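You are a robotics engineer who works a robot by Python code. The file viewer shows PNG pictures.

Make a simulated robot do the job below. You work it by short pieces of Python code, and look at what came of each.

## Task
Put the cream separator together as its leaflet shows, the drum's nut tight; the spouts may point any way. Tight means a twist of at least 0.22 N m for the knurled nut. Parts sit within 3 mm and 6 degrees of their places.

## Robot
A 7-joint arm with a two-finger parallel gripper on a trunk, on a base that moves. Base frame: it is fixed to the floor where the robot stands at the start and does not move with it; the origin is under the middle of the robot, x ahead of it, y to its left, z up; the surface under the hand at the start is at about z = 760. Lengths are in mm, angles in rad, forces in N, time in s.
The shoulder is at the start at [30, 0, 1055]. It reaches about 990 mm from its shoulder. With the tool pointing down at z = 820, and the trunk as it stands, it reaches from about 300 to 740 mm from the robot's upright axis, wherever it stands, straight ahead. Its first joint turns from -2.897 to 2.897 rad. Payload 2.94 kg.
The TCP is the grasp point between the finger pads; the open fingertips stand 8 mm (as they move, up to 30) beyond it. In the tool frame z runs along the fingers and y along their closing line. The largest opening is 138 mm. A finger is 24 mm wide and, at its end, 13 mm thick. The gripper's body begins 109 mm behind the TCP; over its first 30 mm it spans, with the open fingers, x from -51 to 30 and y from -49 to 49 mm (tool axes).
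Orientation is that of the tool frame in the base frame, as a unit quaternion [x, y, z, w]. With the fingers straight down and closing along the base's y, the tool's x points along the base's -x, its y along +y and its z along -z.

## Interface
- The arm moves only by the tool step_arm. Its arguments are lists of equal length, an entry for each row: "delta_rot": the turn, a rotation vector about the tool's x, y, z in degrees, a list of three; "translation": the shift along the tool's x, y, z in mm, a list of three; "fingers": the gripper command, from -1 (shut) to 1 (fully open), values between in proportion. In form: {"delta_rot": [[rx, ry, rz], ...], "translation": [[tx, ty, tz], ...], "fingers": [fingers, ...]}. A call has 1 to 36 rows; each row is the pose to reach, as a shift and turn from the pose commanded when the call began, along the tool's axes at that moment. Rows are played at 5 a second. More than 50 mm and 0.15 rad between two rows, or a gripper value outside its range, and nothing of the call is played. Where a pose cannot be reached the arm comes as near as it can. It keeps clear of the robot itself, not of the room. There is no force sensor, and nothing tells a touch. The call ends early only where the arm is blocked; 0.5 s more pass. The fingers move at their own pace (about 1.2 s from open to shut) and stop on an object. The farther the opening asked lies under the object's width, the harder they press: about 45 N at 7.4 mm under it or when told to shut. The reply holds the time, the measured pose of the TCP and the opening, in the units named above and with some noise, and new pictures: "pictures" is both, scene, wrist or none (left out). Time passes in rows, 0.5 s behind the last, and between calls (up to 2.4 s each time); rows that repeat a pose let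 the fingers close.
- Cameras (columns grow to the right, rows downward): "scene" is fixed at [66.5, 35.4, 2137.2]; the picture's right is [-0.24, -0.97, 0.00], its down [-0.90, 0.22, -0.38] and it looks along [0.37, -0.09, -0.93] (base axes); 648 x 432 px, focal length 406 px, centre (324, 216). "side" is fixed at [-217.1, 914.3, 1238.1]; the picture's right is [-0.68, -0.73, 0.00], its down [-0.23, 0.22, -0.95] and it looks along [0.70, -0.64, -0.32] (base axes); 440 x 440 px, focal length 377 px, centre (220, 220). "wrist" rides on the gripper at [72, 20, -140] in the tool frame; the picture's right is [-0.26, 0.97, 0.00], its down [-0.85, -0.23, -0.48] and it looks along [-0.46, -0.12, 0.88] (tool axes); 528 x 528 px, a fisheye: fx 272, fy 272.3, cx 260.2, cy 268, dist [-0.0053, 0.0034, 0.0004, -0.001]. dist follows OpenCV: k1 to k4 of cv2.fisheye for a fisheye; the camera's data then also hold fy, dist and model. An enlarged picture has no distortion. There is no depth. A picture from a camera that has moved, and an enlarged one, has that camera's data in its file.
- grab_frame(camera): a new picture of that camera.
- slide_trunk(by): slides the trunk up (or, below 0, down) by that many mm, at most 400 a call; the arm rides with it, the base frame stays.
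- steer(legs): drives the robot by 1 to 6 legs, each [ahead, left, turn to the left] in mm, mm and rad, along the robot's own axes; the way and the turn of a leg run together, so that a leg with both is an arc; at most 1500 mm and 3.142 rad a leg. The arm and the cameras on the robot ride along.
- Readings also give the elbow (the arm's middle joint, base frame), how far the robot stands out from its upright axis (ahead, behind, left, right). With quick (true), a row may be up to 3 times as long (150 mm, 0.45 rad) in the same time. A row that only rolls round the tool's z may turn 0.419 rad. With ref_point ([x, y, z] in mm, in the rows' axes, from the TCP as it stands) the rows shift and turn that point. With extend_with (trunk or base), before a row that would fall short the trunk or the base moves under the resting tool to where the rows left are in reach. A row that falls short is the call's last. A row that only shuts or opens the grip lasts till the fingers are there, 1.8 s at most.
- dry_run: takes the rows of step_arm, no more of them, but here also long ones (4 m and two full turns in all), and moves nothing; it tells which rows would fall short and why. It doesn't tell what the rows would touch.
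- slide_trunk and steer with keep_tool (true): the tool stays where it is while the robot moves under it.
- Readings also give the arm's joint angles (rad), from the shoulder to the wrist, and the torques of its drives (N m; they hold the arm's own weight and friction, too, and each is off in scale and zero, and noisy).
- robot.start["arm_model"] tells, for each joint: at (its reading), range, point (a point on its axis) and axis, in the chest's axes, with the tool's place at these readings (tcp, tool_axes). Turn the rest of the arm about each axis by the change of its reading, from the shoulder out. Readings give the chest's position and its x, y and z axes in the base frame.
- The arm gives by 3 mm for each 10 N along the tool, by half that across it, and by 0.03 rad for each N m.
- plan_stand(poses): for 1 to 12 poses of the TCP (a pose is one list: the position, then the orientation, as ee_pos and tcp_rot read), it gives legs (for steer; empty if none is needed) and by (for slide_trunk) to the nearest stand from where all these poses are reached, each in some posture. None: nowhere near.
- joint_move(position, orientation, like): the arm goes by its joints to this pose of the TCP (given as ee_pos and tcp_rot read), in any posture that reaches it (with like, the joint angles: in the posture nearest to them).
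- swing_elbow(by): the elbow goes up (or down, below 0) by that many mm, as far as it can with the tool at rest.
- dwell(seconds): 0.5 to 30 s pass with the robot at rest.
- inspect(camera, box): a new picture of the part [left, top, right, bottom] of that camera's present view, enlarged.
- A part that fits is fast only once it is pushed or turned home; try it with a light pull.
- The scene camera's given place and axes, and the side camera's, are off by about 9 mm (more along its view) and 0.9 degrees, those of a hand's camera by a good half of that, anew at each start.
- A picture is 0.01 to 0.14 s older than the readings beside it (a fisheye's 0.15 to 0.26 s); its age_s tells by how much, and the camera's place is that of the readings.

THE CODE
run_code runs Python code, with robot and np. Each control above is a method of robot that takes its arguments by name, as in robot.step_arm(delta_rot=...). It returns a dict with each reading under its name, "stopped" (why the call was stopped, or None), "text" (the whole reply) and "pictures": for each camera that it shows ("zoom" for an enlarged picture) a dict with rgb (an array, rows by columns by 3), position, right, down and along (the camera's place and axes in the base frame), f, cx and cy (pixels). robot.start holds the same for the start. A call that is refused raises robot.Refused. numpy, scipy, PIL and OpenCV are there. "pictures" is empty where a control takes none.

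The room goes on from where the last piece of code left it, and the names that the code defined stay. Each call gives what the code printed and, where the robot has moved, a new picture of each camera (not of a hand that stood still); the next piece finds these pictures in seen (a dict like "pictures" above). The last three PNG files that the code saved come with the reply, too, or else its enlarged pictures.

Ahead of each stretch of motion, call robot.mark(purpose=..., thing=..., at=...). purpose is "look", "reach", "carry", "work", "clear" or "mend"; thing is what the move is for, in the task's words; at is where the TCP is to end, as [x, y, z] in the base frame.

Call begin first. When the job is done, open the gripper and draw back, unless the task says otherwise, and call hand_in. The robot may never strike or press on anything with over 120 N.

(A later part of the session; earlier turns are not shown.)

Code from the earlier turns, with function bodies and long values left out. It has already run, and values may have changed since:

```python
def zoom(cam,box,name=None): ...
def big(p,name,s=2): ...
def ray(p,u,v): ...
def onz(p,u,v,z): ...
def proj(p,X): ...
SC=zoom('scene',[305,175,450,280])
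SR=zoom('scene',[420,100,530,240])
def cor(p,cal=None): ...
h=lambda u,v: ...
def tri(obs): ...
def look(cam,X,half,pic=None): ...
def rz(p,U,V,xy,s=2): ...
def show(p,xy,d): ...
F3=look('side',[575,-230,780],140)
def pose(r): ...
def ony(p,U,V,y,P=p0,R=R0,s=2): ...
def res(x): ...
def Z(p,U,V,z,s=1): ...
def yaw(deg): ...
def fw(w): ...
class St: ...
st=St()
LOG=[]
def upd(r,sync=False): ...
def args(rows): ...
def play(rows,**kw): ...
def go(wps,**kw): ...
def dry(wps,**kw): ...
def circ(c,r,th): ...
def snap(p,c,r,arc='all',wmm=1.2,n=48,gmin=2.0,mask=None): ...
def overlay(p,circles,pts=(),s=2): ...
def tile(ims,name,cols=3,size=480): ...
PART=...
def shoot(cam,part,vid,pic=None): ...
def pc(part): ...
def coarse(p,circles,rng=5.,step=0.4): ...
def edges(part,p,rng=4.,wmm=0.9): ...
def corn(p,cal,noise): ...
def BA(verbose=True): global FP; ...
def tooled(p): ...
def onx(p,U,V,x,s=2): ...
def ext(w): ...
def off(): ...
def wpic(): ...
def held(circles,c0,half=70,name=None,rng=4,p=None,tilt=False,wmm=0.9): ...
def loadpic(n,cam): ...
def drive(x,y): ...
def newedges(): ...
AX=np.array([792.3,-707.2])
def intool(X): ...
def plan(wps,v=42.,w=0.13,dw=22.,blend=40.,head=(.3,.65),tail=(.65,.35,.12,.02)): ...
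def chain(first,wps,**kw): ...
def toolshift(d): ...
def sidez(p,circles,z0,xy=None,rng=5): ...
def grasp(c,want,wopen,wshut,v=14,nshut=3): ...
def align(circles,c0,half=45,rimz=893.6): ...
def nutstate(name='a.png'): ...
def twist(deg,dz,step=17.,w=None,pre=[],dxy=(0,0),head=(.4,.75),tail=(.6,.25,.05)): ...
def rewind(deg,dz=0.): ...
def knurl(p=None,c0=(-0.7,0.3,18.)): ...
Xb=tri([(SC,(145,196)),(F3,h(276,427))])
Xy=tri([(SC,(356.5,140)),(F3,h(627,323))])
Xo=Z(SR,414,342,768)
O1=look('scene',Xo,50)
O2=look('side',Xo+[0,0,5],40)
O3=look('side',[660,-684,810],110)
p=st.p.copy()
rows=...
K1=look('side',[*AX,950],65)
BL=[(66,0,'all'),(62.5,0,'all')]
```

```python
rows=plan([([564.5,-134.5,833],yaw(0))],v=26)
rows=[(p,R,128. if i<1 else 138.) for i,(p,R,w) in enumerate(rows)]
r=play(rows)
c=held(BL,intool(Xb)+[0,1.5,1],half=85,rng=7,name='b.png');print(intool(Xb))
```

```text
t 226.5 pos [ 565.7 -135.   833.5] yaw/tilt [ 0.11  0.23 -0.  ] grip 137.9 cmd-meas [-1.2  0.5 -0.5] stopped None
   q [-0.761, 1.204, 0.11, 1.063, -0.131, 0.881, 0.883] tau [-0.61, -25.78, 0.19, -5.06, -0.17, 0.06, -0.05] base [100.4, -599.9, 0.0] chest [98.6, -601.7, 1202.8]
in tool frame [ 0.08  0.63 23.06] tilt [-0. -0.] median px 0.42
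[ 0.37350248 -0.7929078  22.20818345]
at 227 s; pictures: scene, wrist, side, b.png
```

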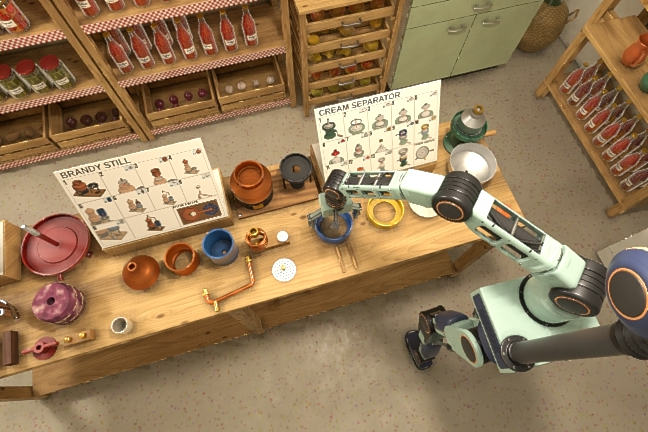

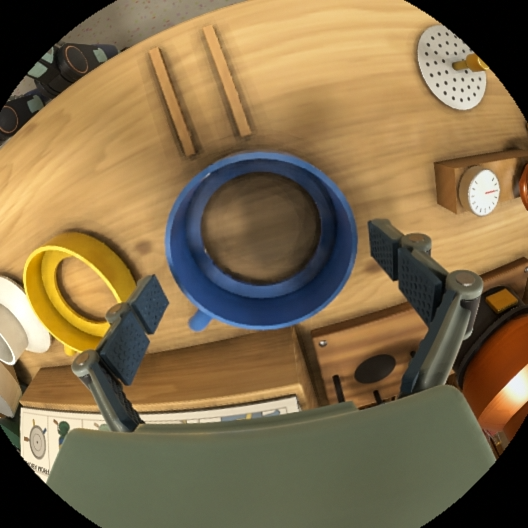

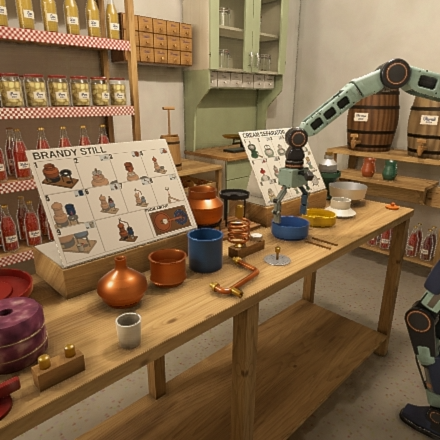

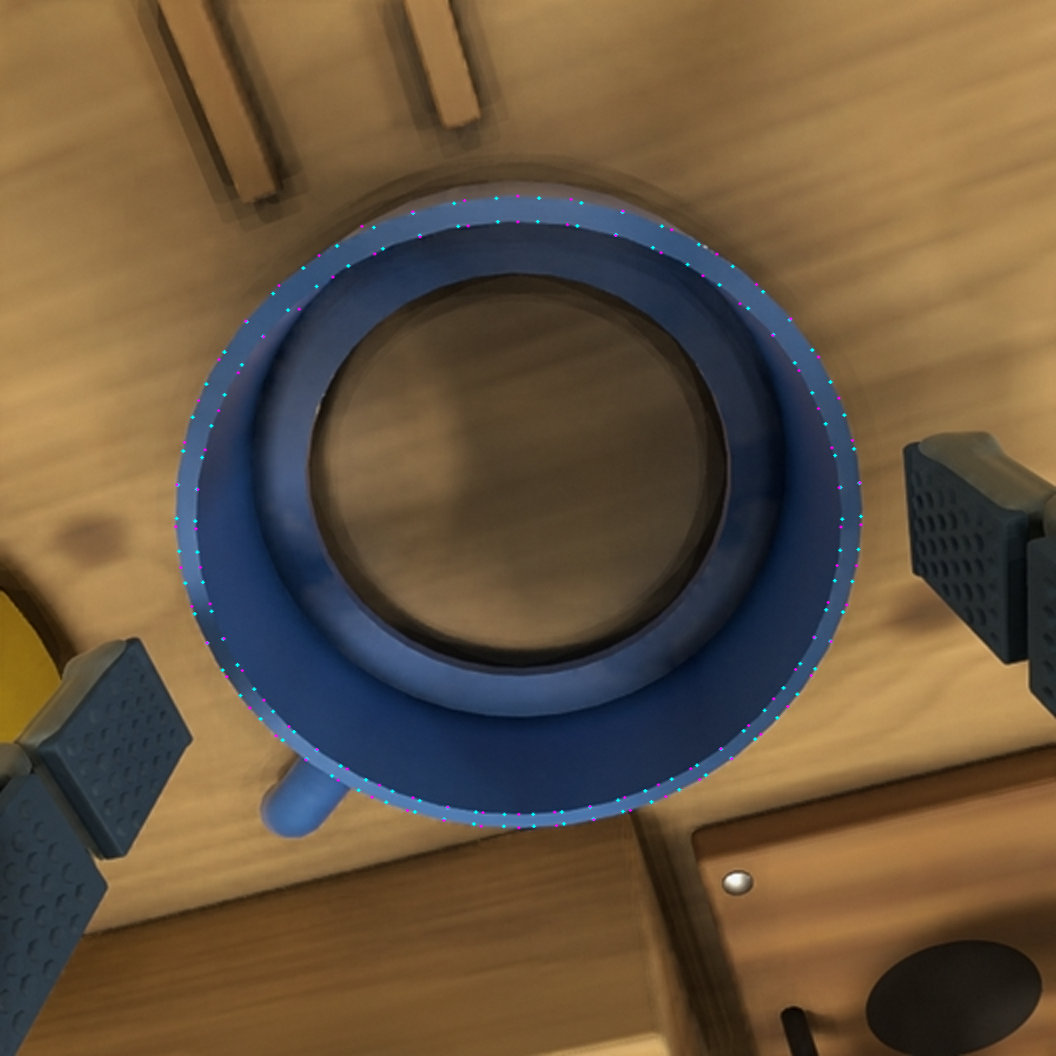

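```python
r=grasp(c,[0,0.4,-13],138,126.5,v=12)
BL=[(66,0,(-60,60)),(66,0,(120,240)),(62.5,0,'all')]
cd=held(BL,[0,0.4,-13],half=80,name='a.png',tilt=True)
```

```text
t 228.9 pos [ 565.6 -135.   796.8] yaw/tilt [0.11 0.11 0.11] grip 131.4 cmd-meas [-1.2  0.7  0.1] stopped None
   q [-0.766, 1.279, 0.105, 1.019, -0.133, 0.848, 0.881] tau [-0.6, -25.08, 0.5, -5.22, -0.14, 0.24, -0.03] base [100.4, -599.9, 0.0] chest [98.5, -601.8, 1202.8]
in tool frame [ -0.05   0.49 -14.47] tilt [-0.2 -0.3] median px 0.27
at 229 s; pictures: scene, wrist, side, a.png
```

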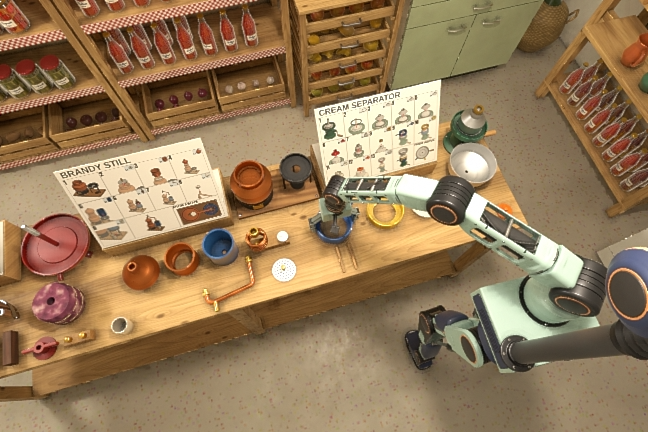

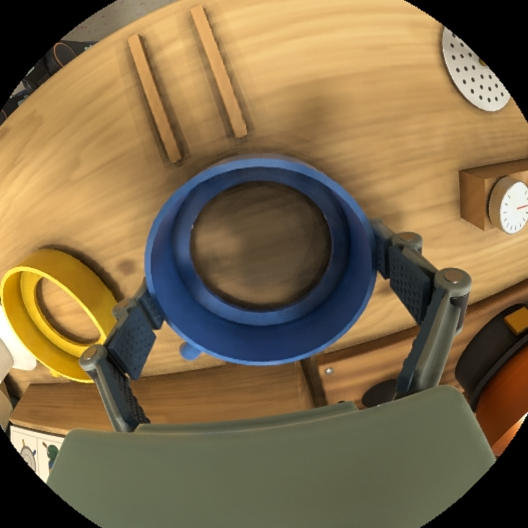

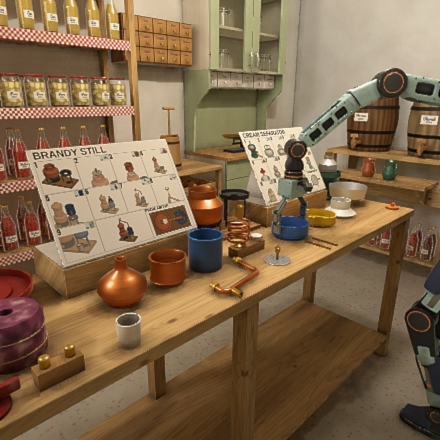

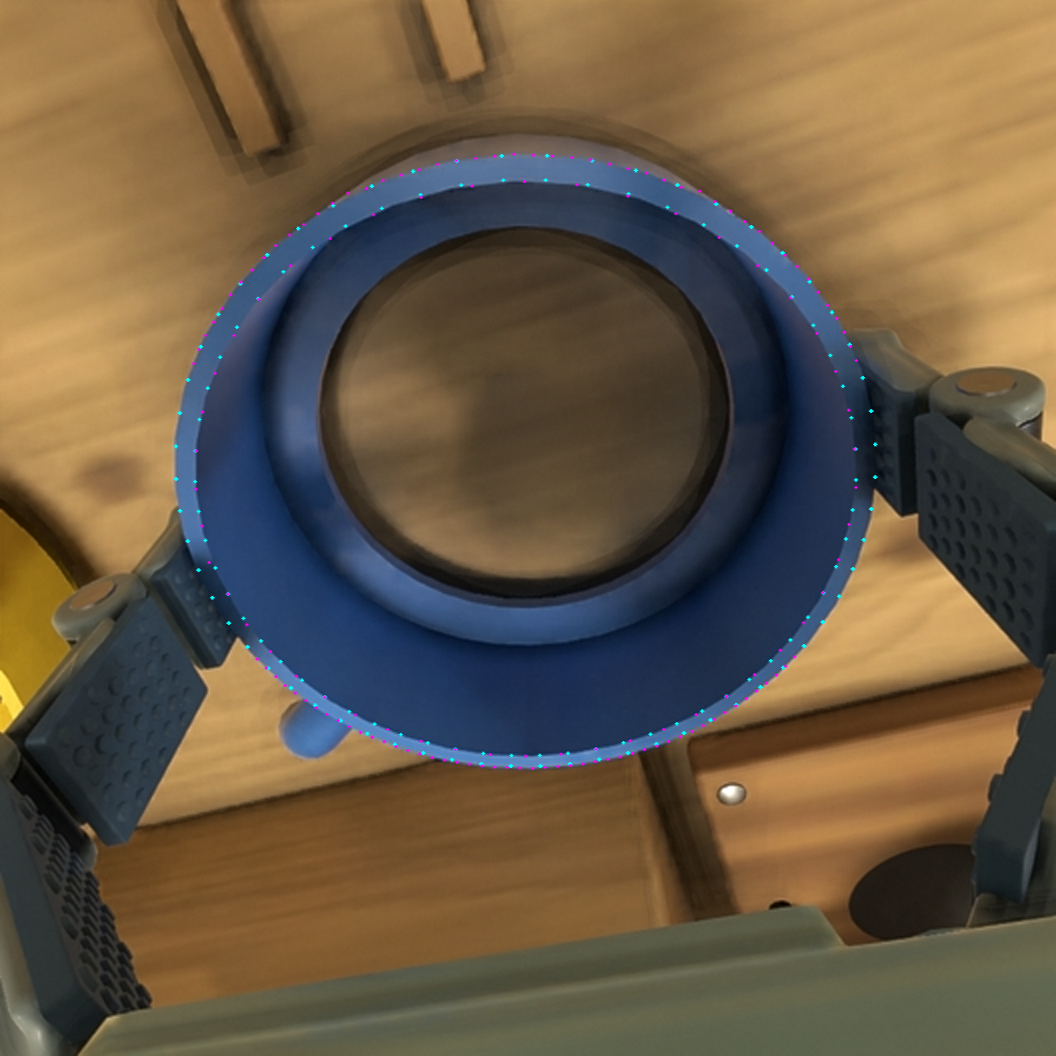

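```python
robot.mark(purpose='carry',thing='blue spout',at=[791,-705,922])
H=np.array([790.6,-705.3])
wps=[(st.p+[0,0,35],),([562,-160,940],),([590,-560,1030],),([680,-690,1048],),([*H,1048],),([*H,980],)]
kw=dict(v=[22,38,44,42,34,22],blend=[15,50,70,50,18])
dry(wps,**kw)
r=go(wps,**kw)
cd=held(BL,cd,half=80,name='a.png',tilt=True)
HN=[(43.5,42.3,(-100,100)),(20,0,(-60,60))]
ch=held(HN,intool([*AX,971.3])+[1.5,1.5,1],half=60,rng=4,name='b.png');print(pose(st.r)[1].apply(ch-cd))
K1=look('side',[*AX,950],90);big(K1,'c.png')
```

```text
28 rows
every row is in reach
t 234.7 pos [ 792.9 -705.2  980.7] yaw/tilt [0.11 0.23 0.11] grip 131.4 cmd-meas [-2.3 -0.1 -0.7] stopped None
   q [0.173, 1.079, 0.042, 0.855, -0.038, 1.21, -0.143] tau [-0.39, -26.81, 0.01, -6.78, -0.09, 0.04, -0.07] base [100.4, -599.9, 0.0] chest [98.7, -601.8, 1202.8]
in tool frame [ -0.05   0.51 -14.5 ] tilt [-0.1 -0.1] median px 0.25
in tool frame [ 1.51 -0.18 11.07] tilt [-0. -0.] median px 0.1
[ -1.65902453  -0.64027531 -25.56451727]
at 235 s; pictures: scene, wrist, side, a.png, b.png, c.png
```

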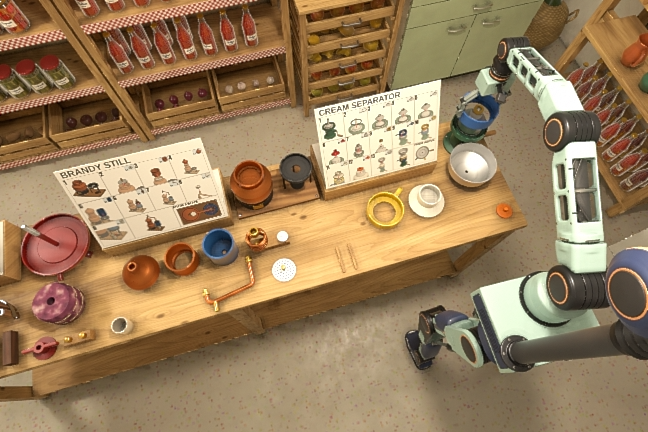

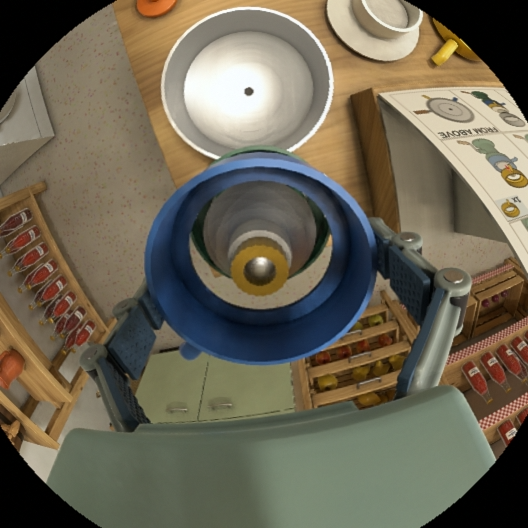

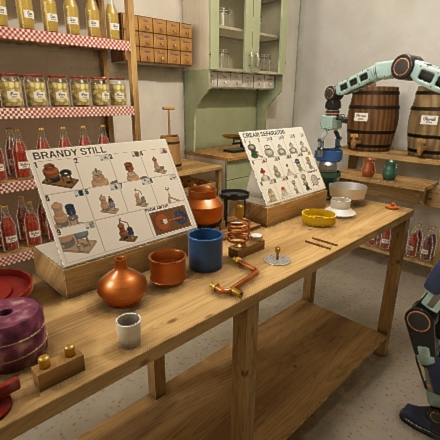

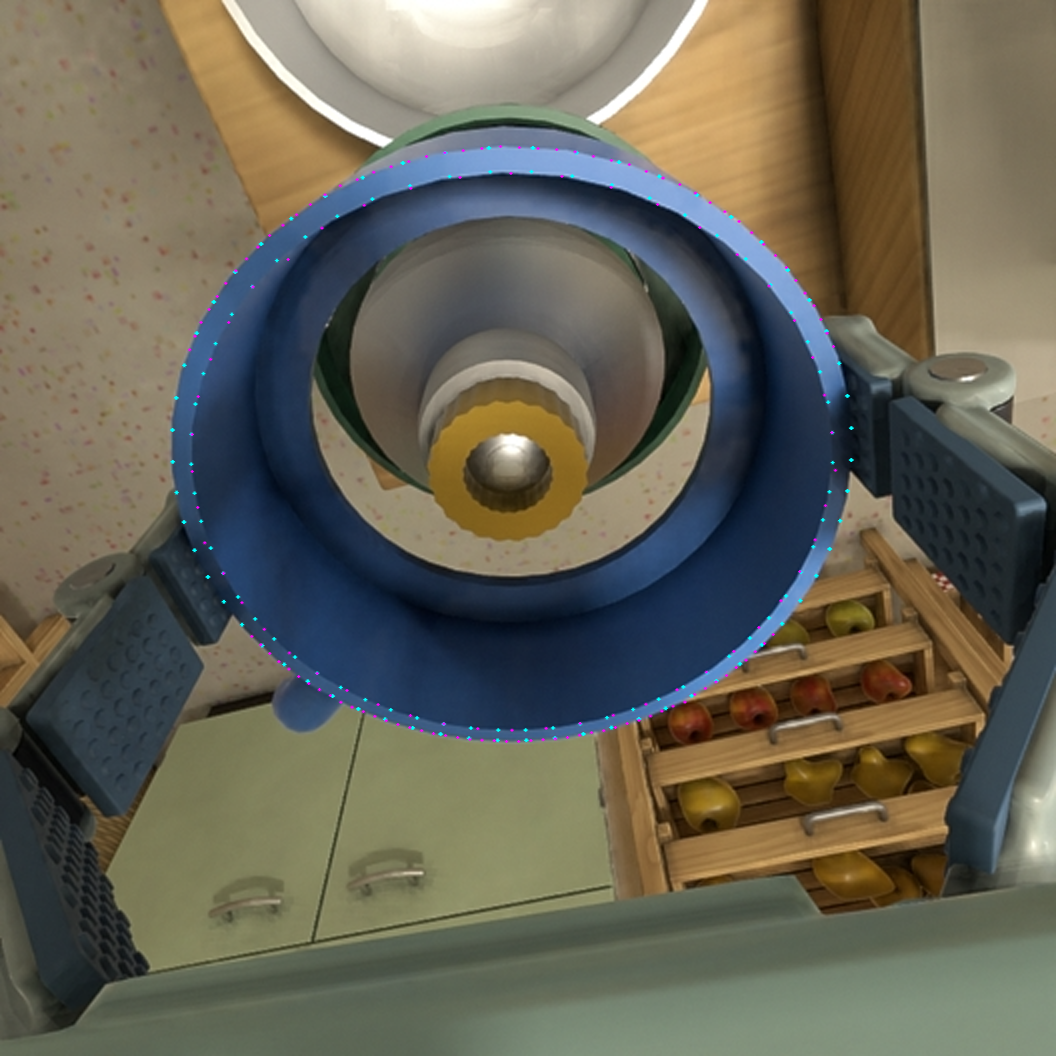

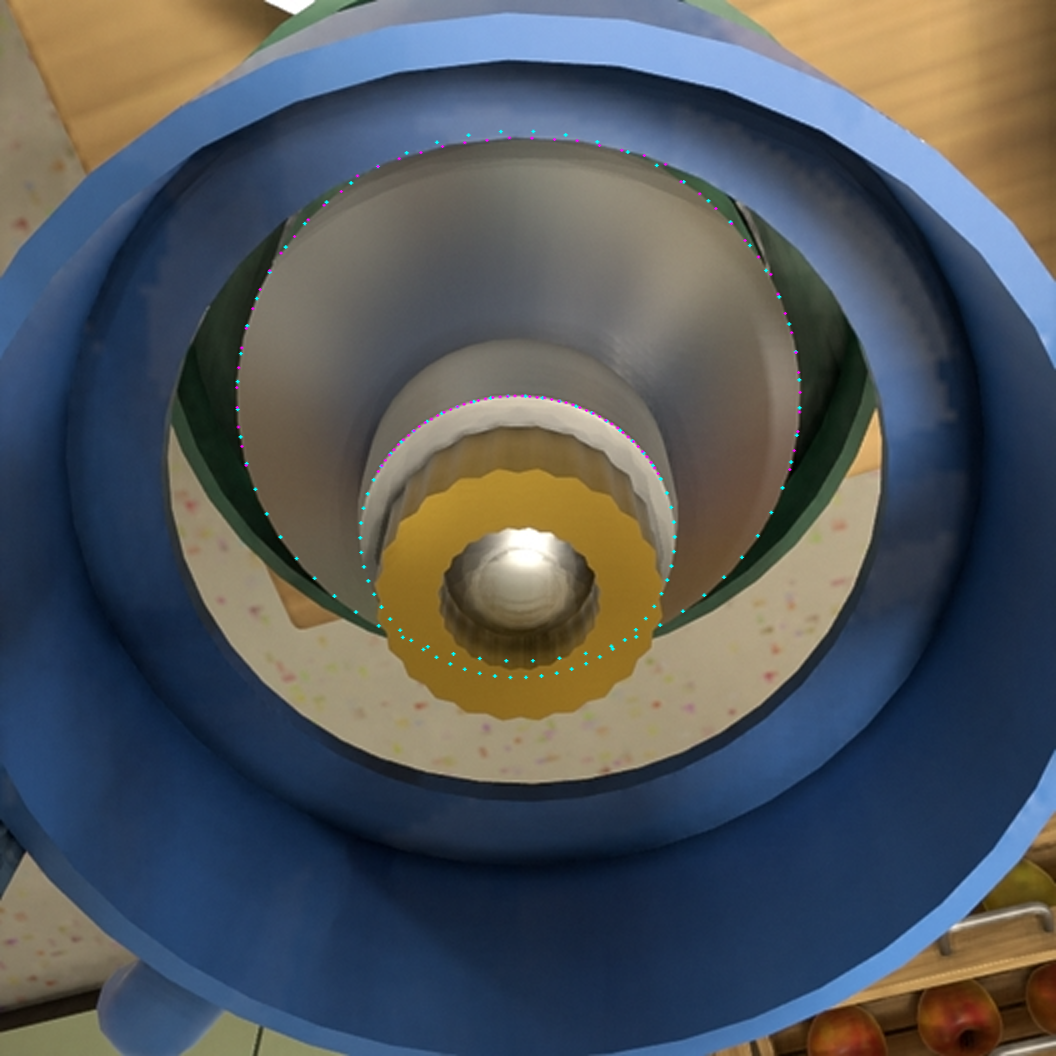

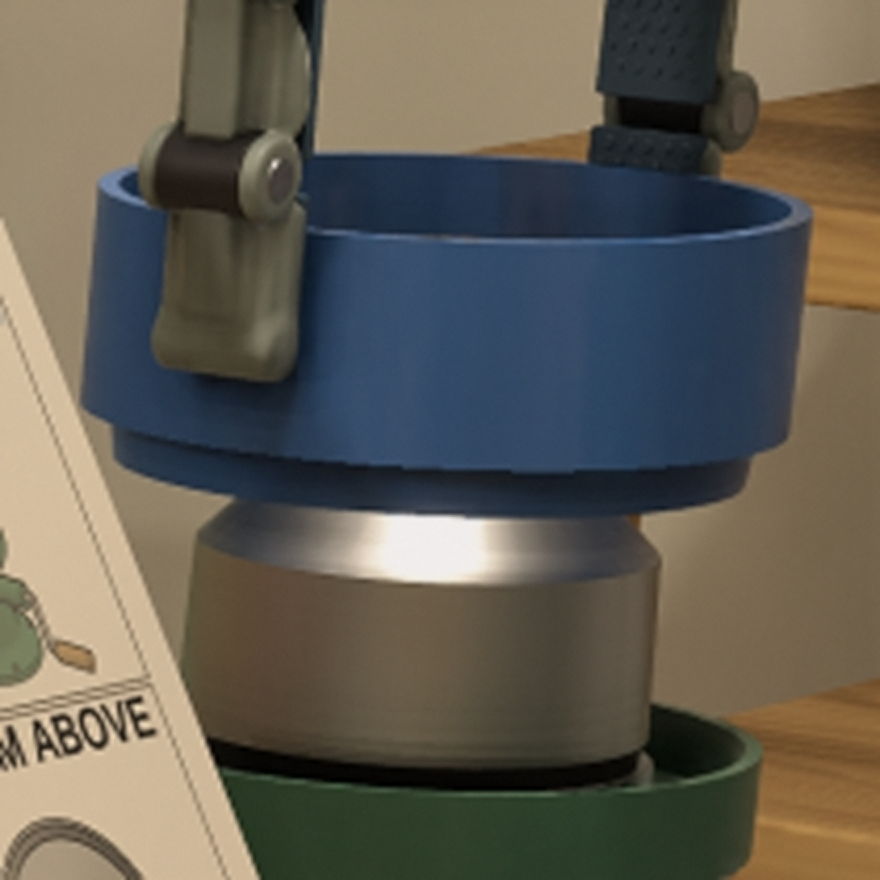

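```python
show(K1,AX+[1,1],dict(tl=(99,185),tr=(812,210),sl=(82,408),sr=(790,440),fl=(113,455),fr=(748,484),g=(762,752)))
p=st.p+[-1.5,-0.6,0]
r=go([(p+[0,0,-8],),(p+[0,0,-46],),(p+[0,0,-61.8],)],v=[10,16,5],blend=1,tail=(.5,.1))
cd=held(BL,cd,half=80,name='a.png',tilt=True)
ch=held(HN,intool([*AX,971.3])+[1.5,1.5,1],half=60,rng=4);print(pose(st.r)[1].apply(ch-cd))
K1=look('side',[*AX,930],90);big(K1,'c.png')
```

```text
{'tl': (-65.8, 994.4), 'tr': (65.6, 995.5), 'sl': (-65.4, 951.5), 'sr': (66.1, 952.1), 'fl': (-58.8, 942.6), 'fr': (59.4, 943.2), 'g': (67.2, 892.1)}
t 236.7 pos [ 789.8 -706.2  918.9] yaw/tilt [0.11 0.23 0.11] grip 131.4 cmd-meas [-0.7  0.3 -0.7] stopped None
   q [0.175, 1.157, 0.038, 0.88, -0.038, 1.107, -0.143] tau [-0.15, -23.4, -0.03, -5.58, 0.03, 0.15, -0.05] base [100.4, -599.9, 0.0] chest [98.4, -601.7, 1202.9]
in tool frame [ -0.     0.5  -14.38] tilt [-0.1 -0.3] median px 0.4
in tool frame [ -0.4    0.2  -50.74] tilt [ 0. -0.] median px 0.18
[ 0.54461479 -0.3759758  36.35715074]
at 237 s; pictures: scene, wrist, side, a.png, c.png
```

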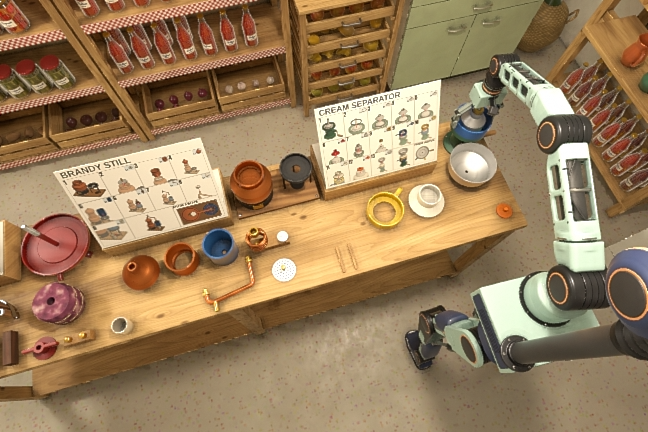

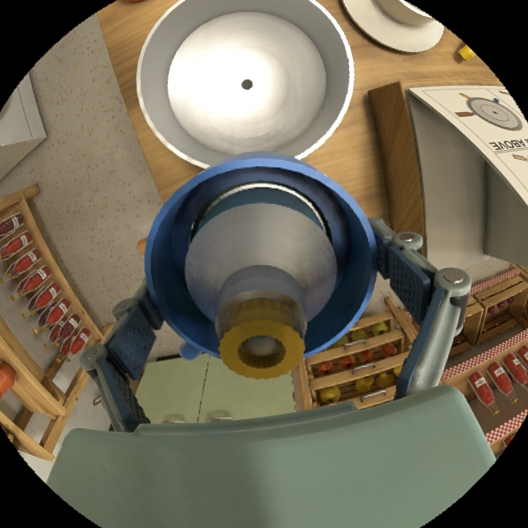

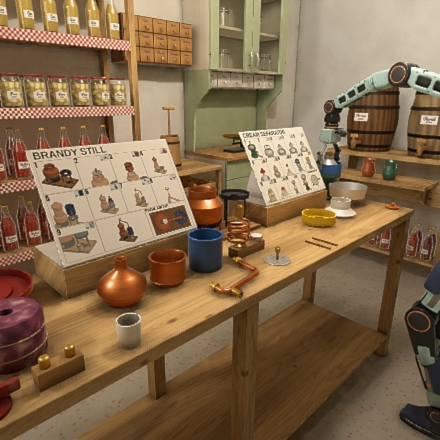

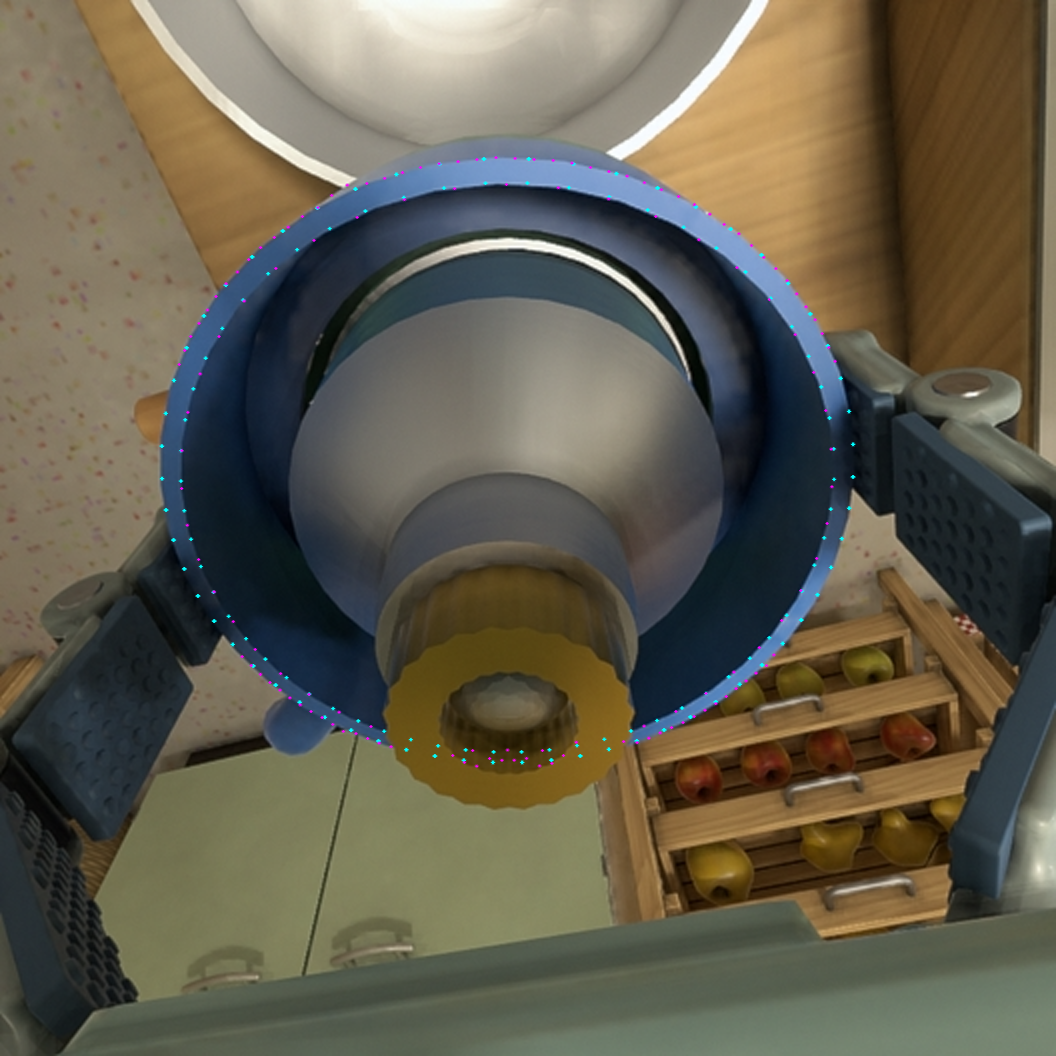

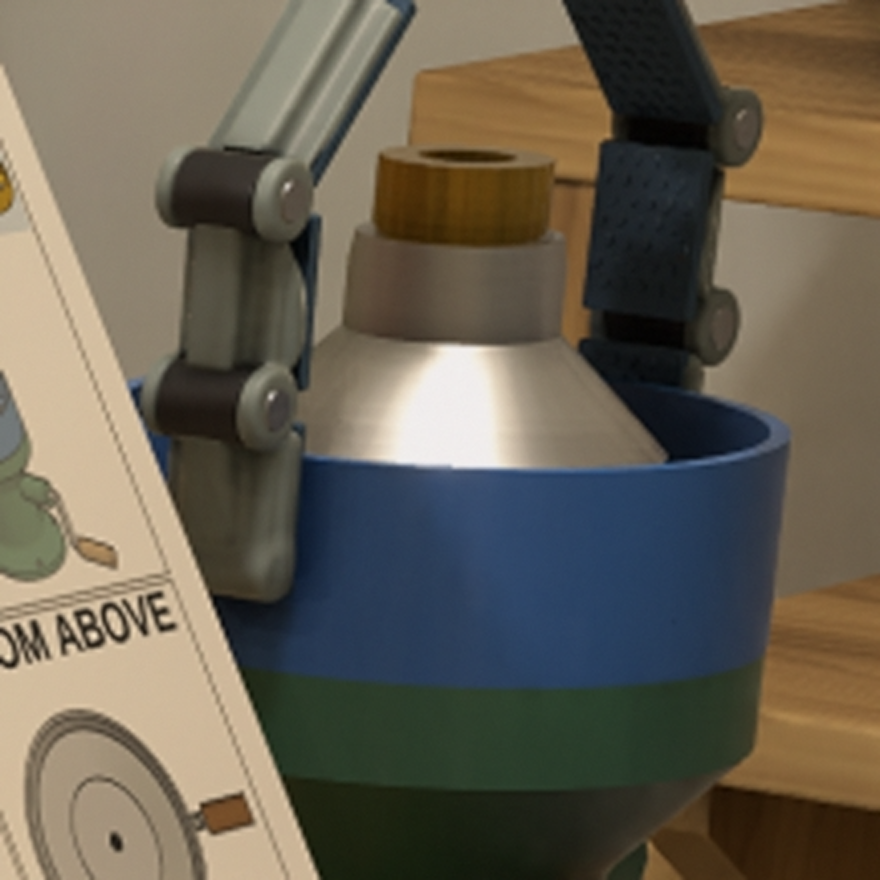

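```python
robot.mark(purpose='clear',thing='blue spout',at=[790,-706,1020])
p=st.p.copy()
r=play(chain([(p,st.R,138.),(p,st.R,138.)],[(p+[0,0,30],),(p+[0,0,102],),([690,-695,1015],)],v=[18,36,42],blend=[5,25],tail=(.8,.5)))
robot.mark(purpose='reach',thing='yellow spout',at=[575,-330,790])
r=go([([590,-600,985],),([574.5,-329,900],),([574.5,-329,824],)],v=[44,44,26],blend=[60,40],head=(.6,))
c=held(BL,intool(Xy)+[0,1.5,1],half=85,rng=6,name='b.png');print(intool(Xy))
K1=look('side',[*AX,930],90);big(K1,'a.png')
```

```text
t 239.4 pos [ 691.2 -695.3 1014.3] yaw/tilt [ 0.11 -0.11  0.11] grip 138.2 cmd-meas [-1.2  0.3  0.7] stopped None
   q [0.213, 0.712, 0.072, 1.452, -0.054, 0.976, -0.133] tau [-0.76, -21.2, -0.25, -5.99, -0.07, 0.15, -0.03] base [100.4, -599.9, 0.0] chest [98.6, -601.8, 1202.6]
t 242.8 pos [ 575.7 -330.1  823.6] yaw/tilt [-0.    0.11  0.11] grip 138.2 cmd-meas [-1.2  1.1  0.4] stopped None
   q [-0.51, 0.97, 0.049, 1.639, -0.075, 0.534, 0.599] tau [-0.38, -22.1, -0.19, -3.7, -0.14, 0.09, -0.07] base [100.4, -599.9, 0.0] chest [98.6, -601.7, 1202.6]
in tool frame [ 0.6   0.11 23.1 ] tilt [-0. -0.] median px 0.32
[ 0.36173525  0.3395636  21.72918319]
at 243 s; pictures: scene, wrist, side, b.png, a.png
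```

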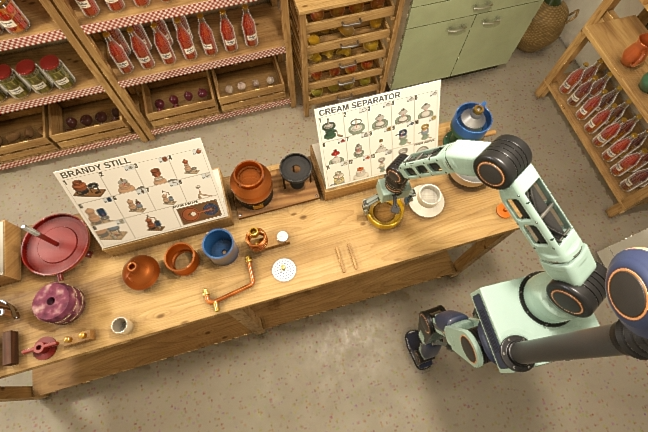

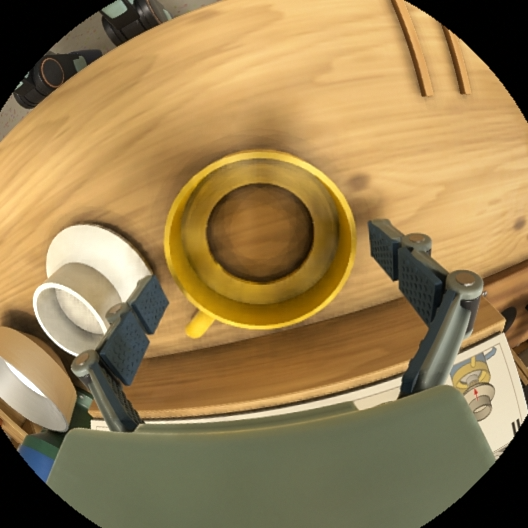

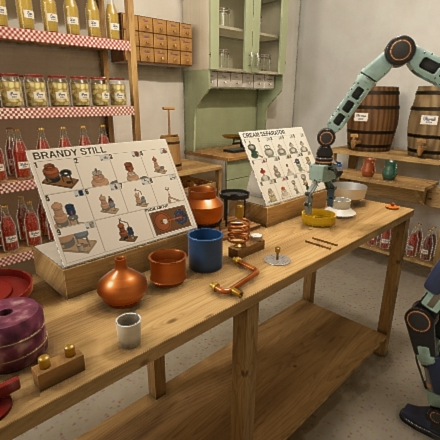

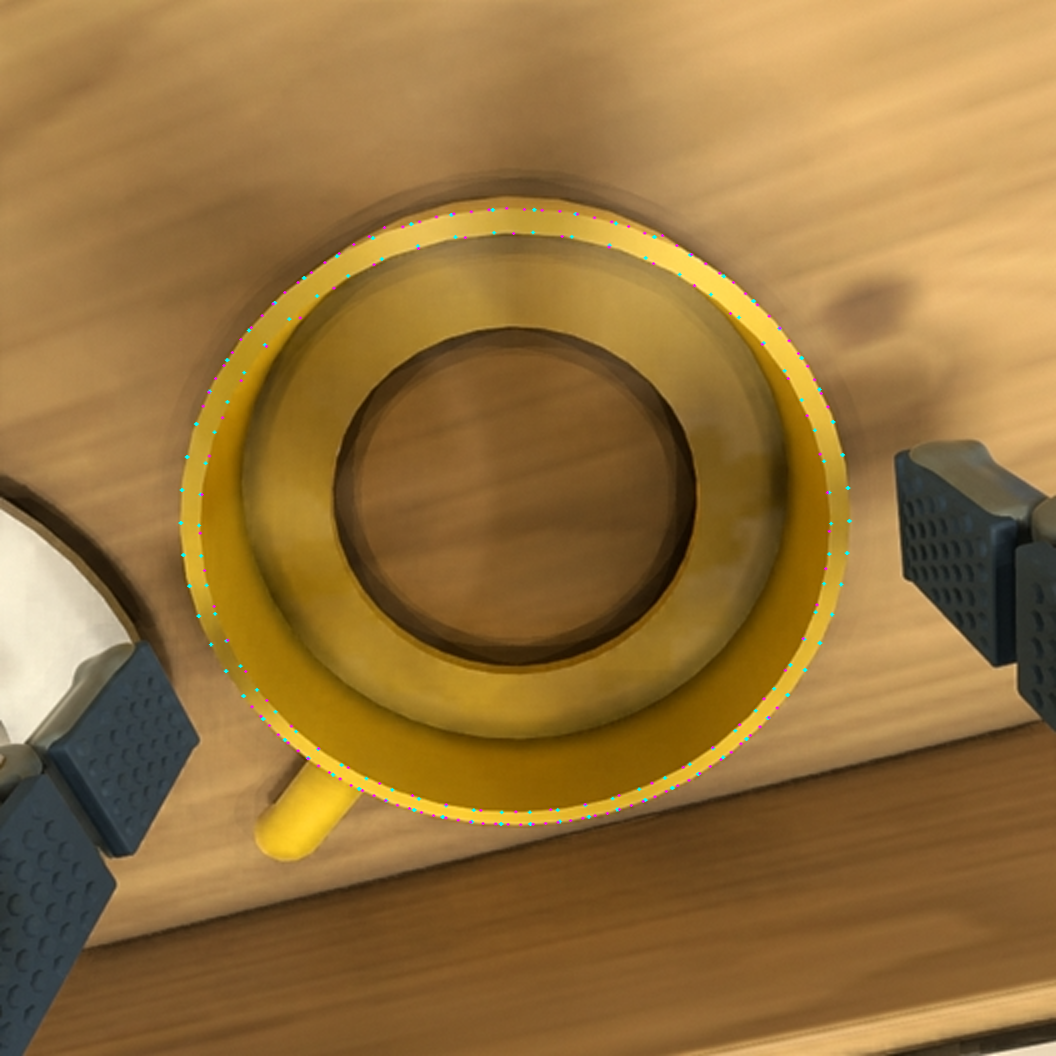

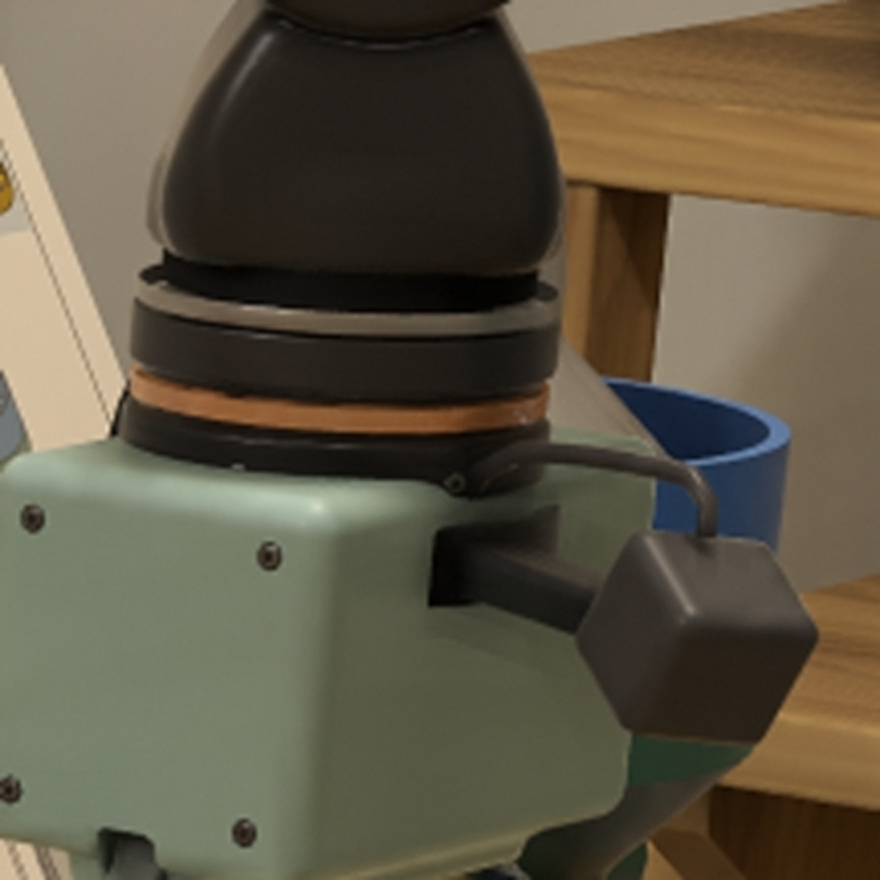

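```python
r=grasp(c,[0,0.4,-10],138,126.5,v=12)
cd=held(BL,[0,0.4,-11],half=80,name='a.png',tilt=True)
```

```text
t 245.2 pos [ 576.1 -329.2  791.5] yaw/tilt [-0.    0.11  0.11] grip 131.6 cmd-meas [-2.2 -0.1 -0.6] stopped None
   q [-0.511, 1.042, 0.044, 1.609, -0.077, 0.49, 0.599] tau [-0.44, -21.86, 0.19, -3.39, -0.11, -0.05, -0.06] base [100.4, -599.9, 0.0] chest [98.5, -601.8, 1202.6]
in tool frame [  0.28   0.45 -10.12] tilt [-0.1 -0.4] median px 0.28
at 245 s; pictures: scene, wrist, side, a.png
```

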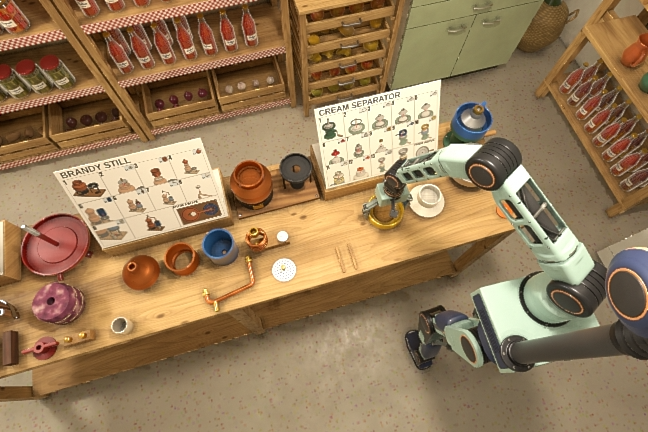

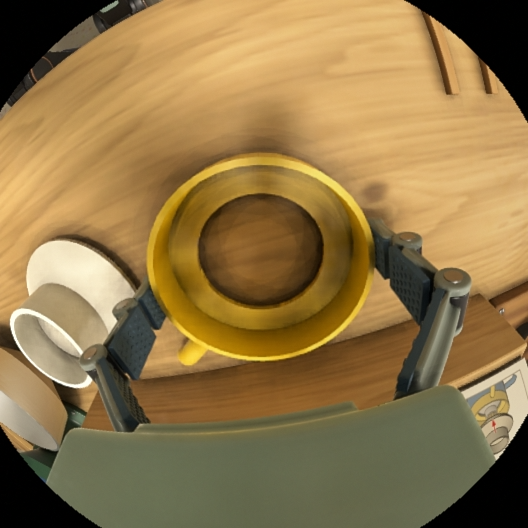

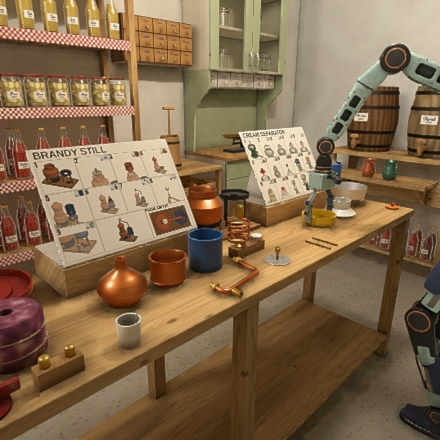

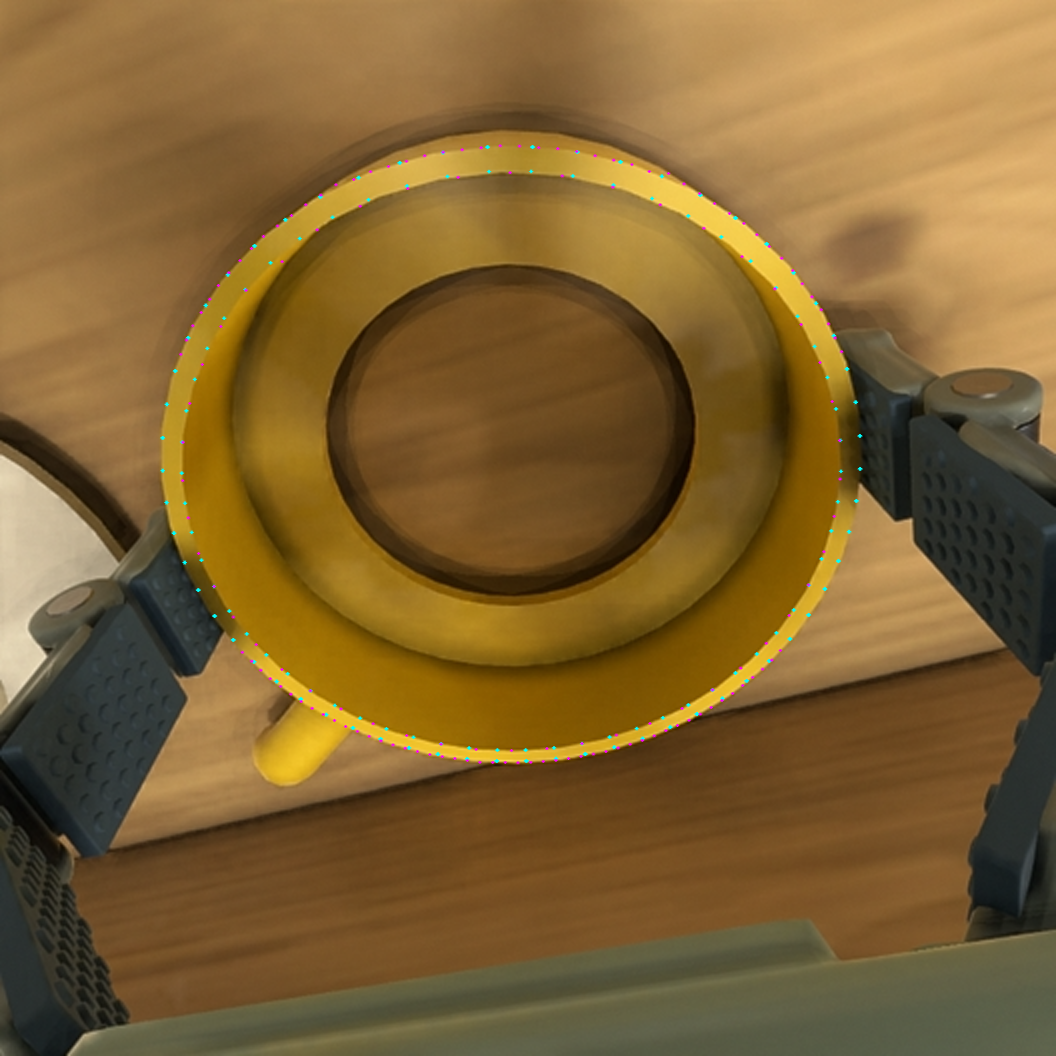

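```python
print(st.p, st.w, st.R.as_quat() if hasattr(st.R,'as_quat') else st.R)
print(BL, HN, cd, AX, H)
print(PART.keys())
```

```text
[ 573.8993619  -329.29419689  790.8970512 ] 126.5 [ 0.00000000e+00  1.00000000e+00  0.00000000e+00 -2.87991202e-20]
[(66, 0, (-60, 60)), (66, 0, (120, 240)), (62.5, 0, 'all')] [(43.5, 42.3, (-100, 100)), (20, 0, (-60, 60))] [  0.28394181   0.45451727 -10.12229237] [ 792.3 -707.2] [ 790.6 -705.3]
dict_keys(['nut', 'red', 'disc1', 'disc2', 'disc3', 'cup', 'copper', 'white', 'hood', 'base'])
at 245 s; pictures: none, as the robot has not moved
```

```python
s=robot.grab_frame(camera='scene')['pictures']['scene'];big(s,'s.png')
s=robot.grab_frame(camera='side')['pictures']['side'];big(s,'d.png')
big(wpic(),'w.png')
```

```text
at 245 s; pictures: s.png, d.png, w.png
```

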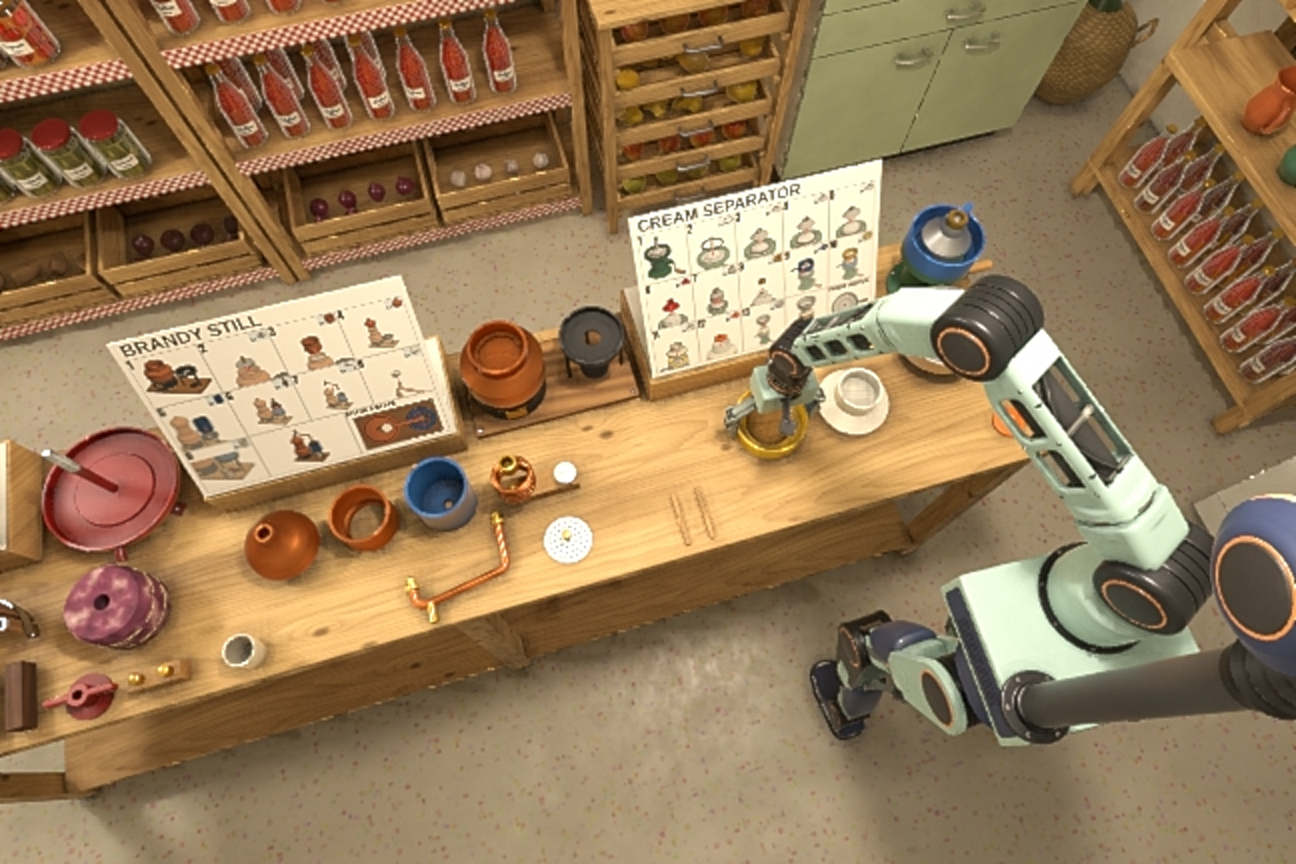

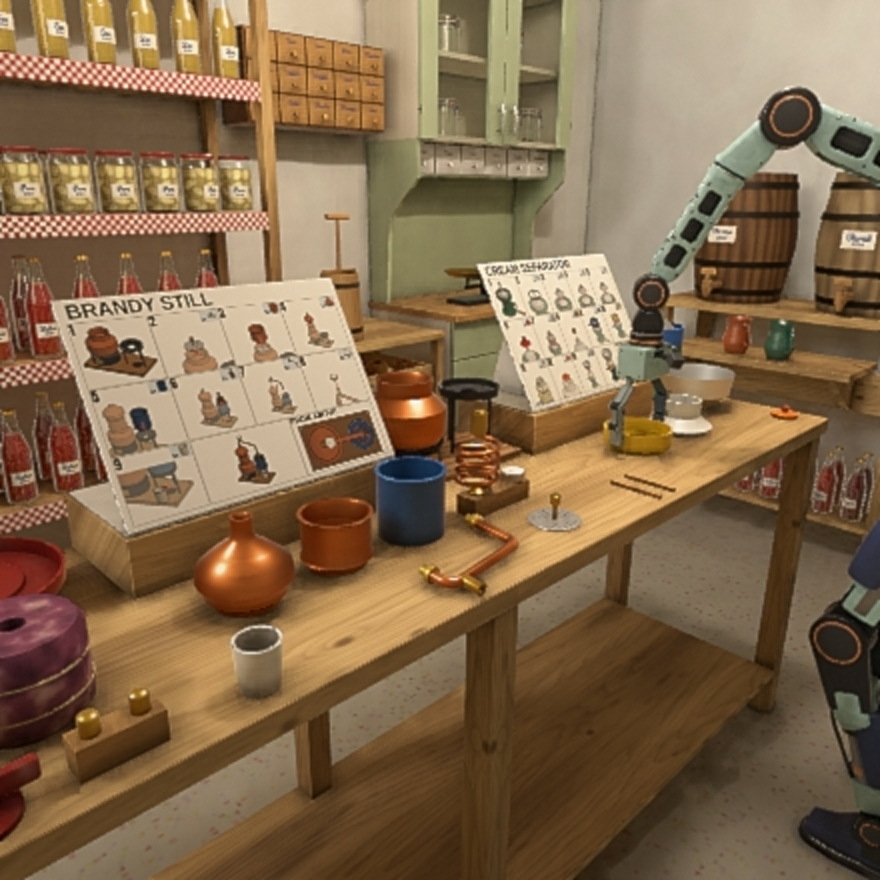

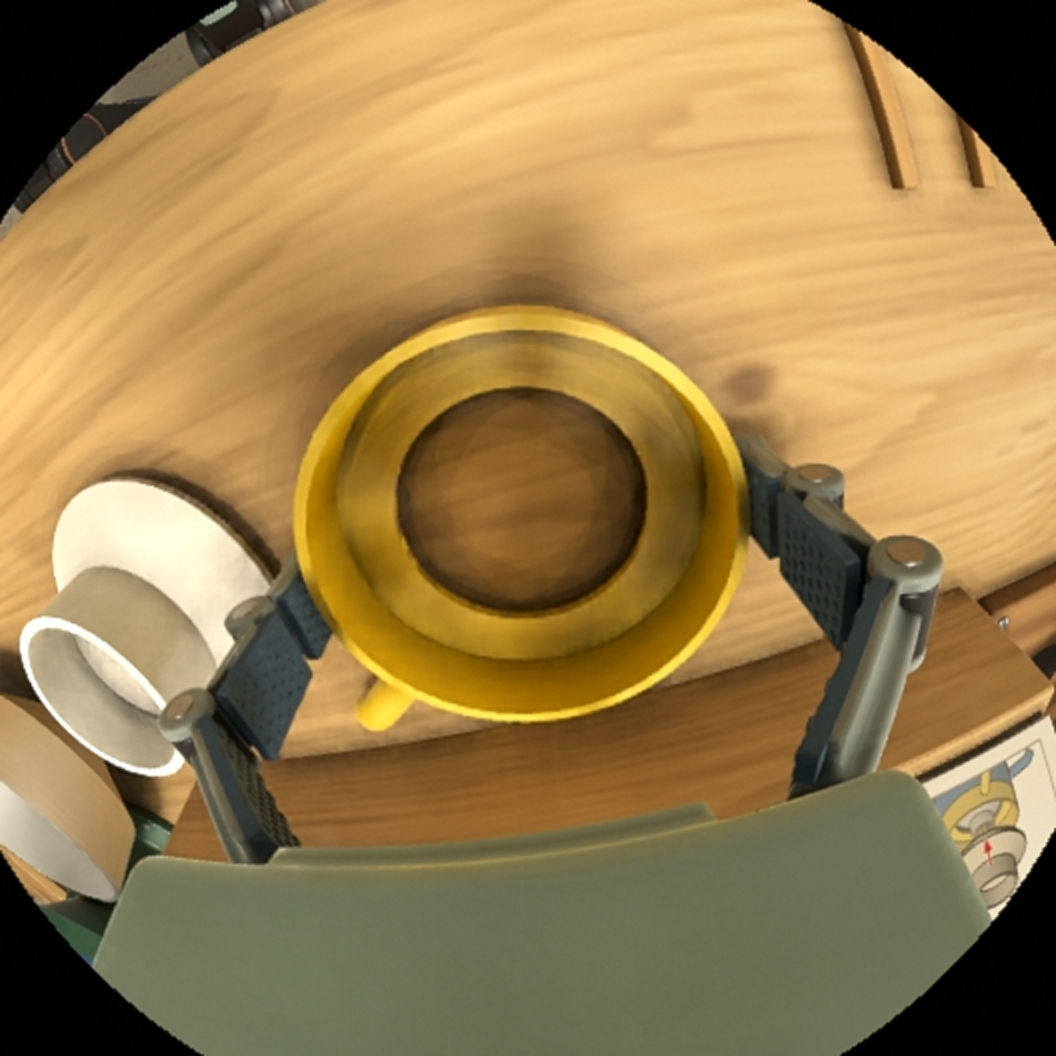

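```python
Y=yaw(28)
wps=[(st.p+[0,0,35],),([572,-380,930],yaw(5)),([600,-570,1035],yaw(18)),([690,-690,1050],Y),([*H,1050],),([*H,995],)]
kw=dict(v=[22,38,44,42,34,22],blend=[15,50,70,50,18])
rows=plan(wps,**kw);print(len(rows))
d=robot.dry_run(**args(rows[:36]));print(d['text'])
```

```text
23
every row is in reach
at 245 s; pictures: scene, wrist, side
```

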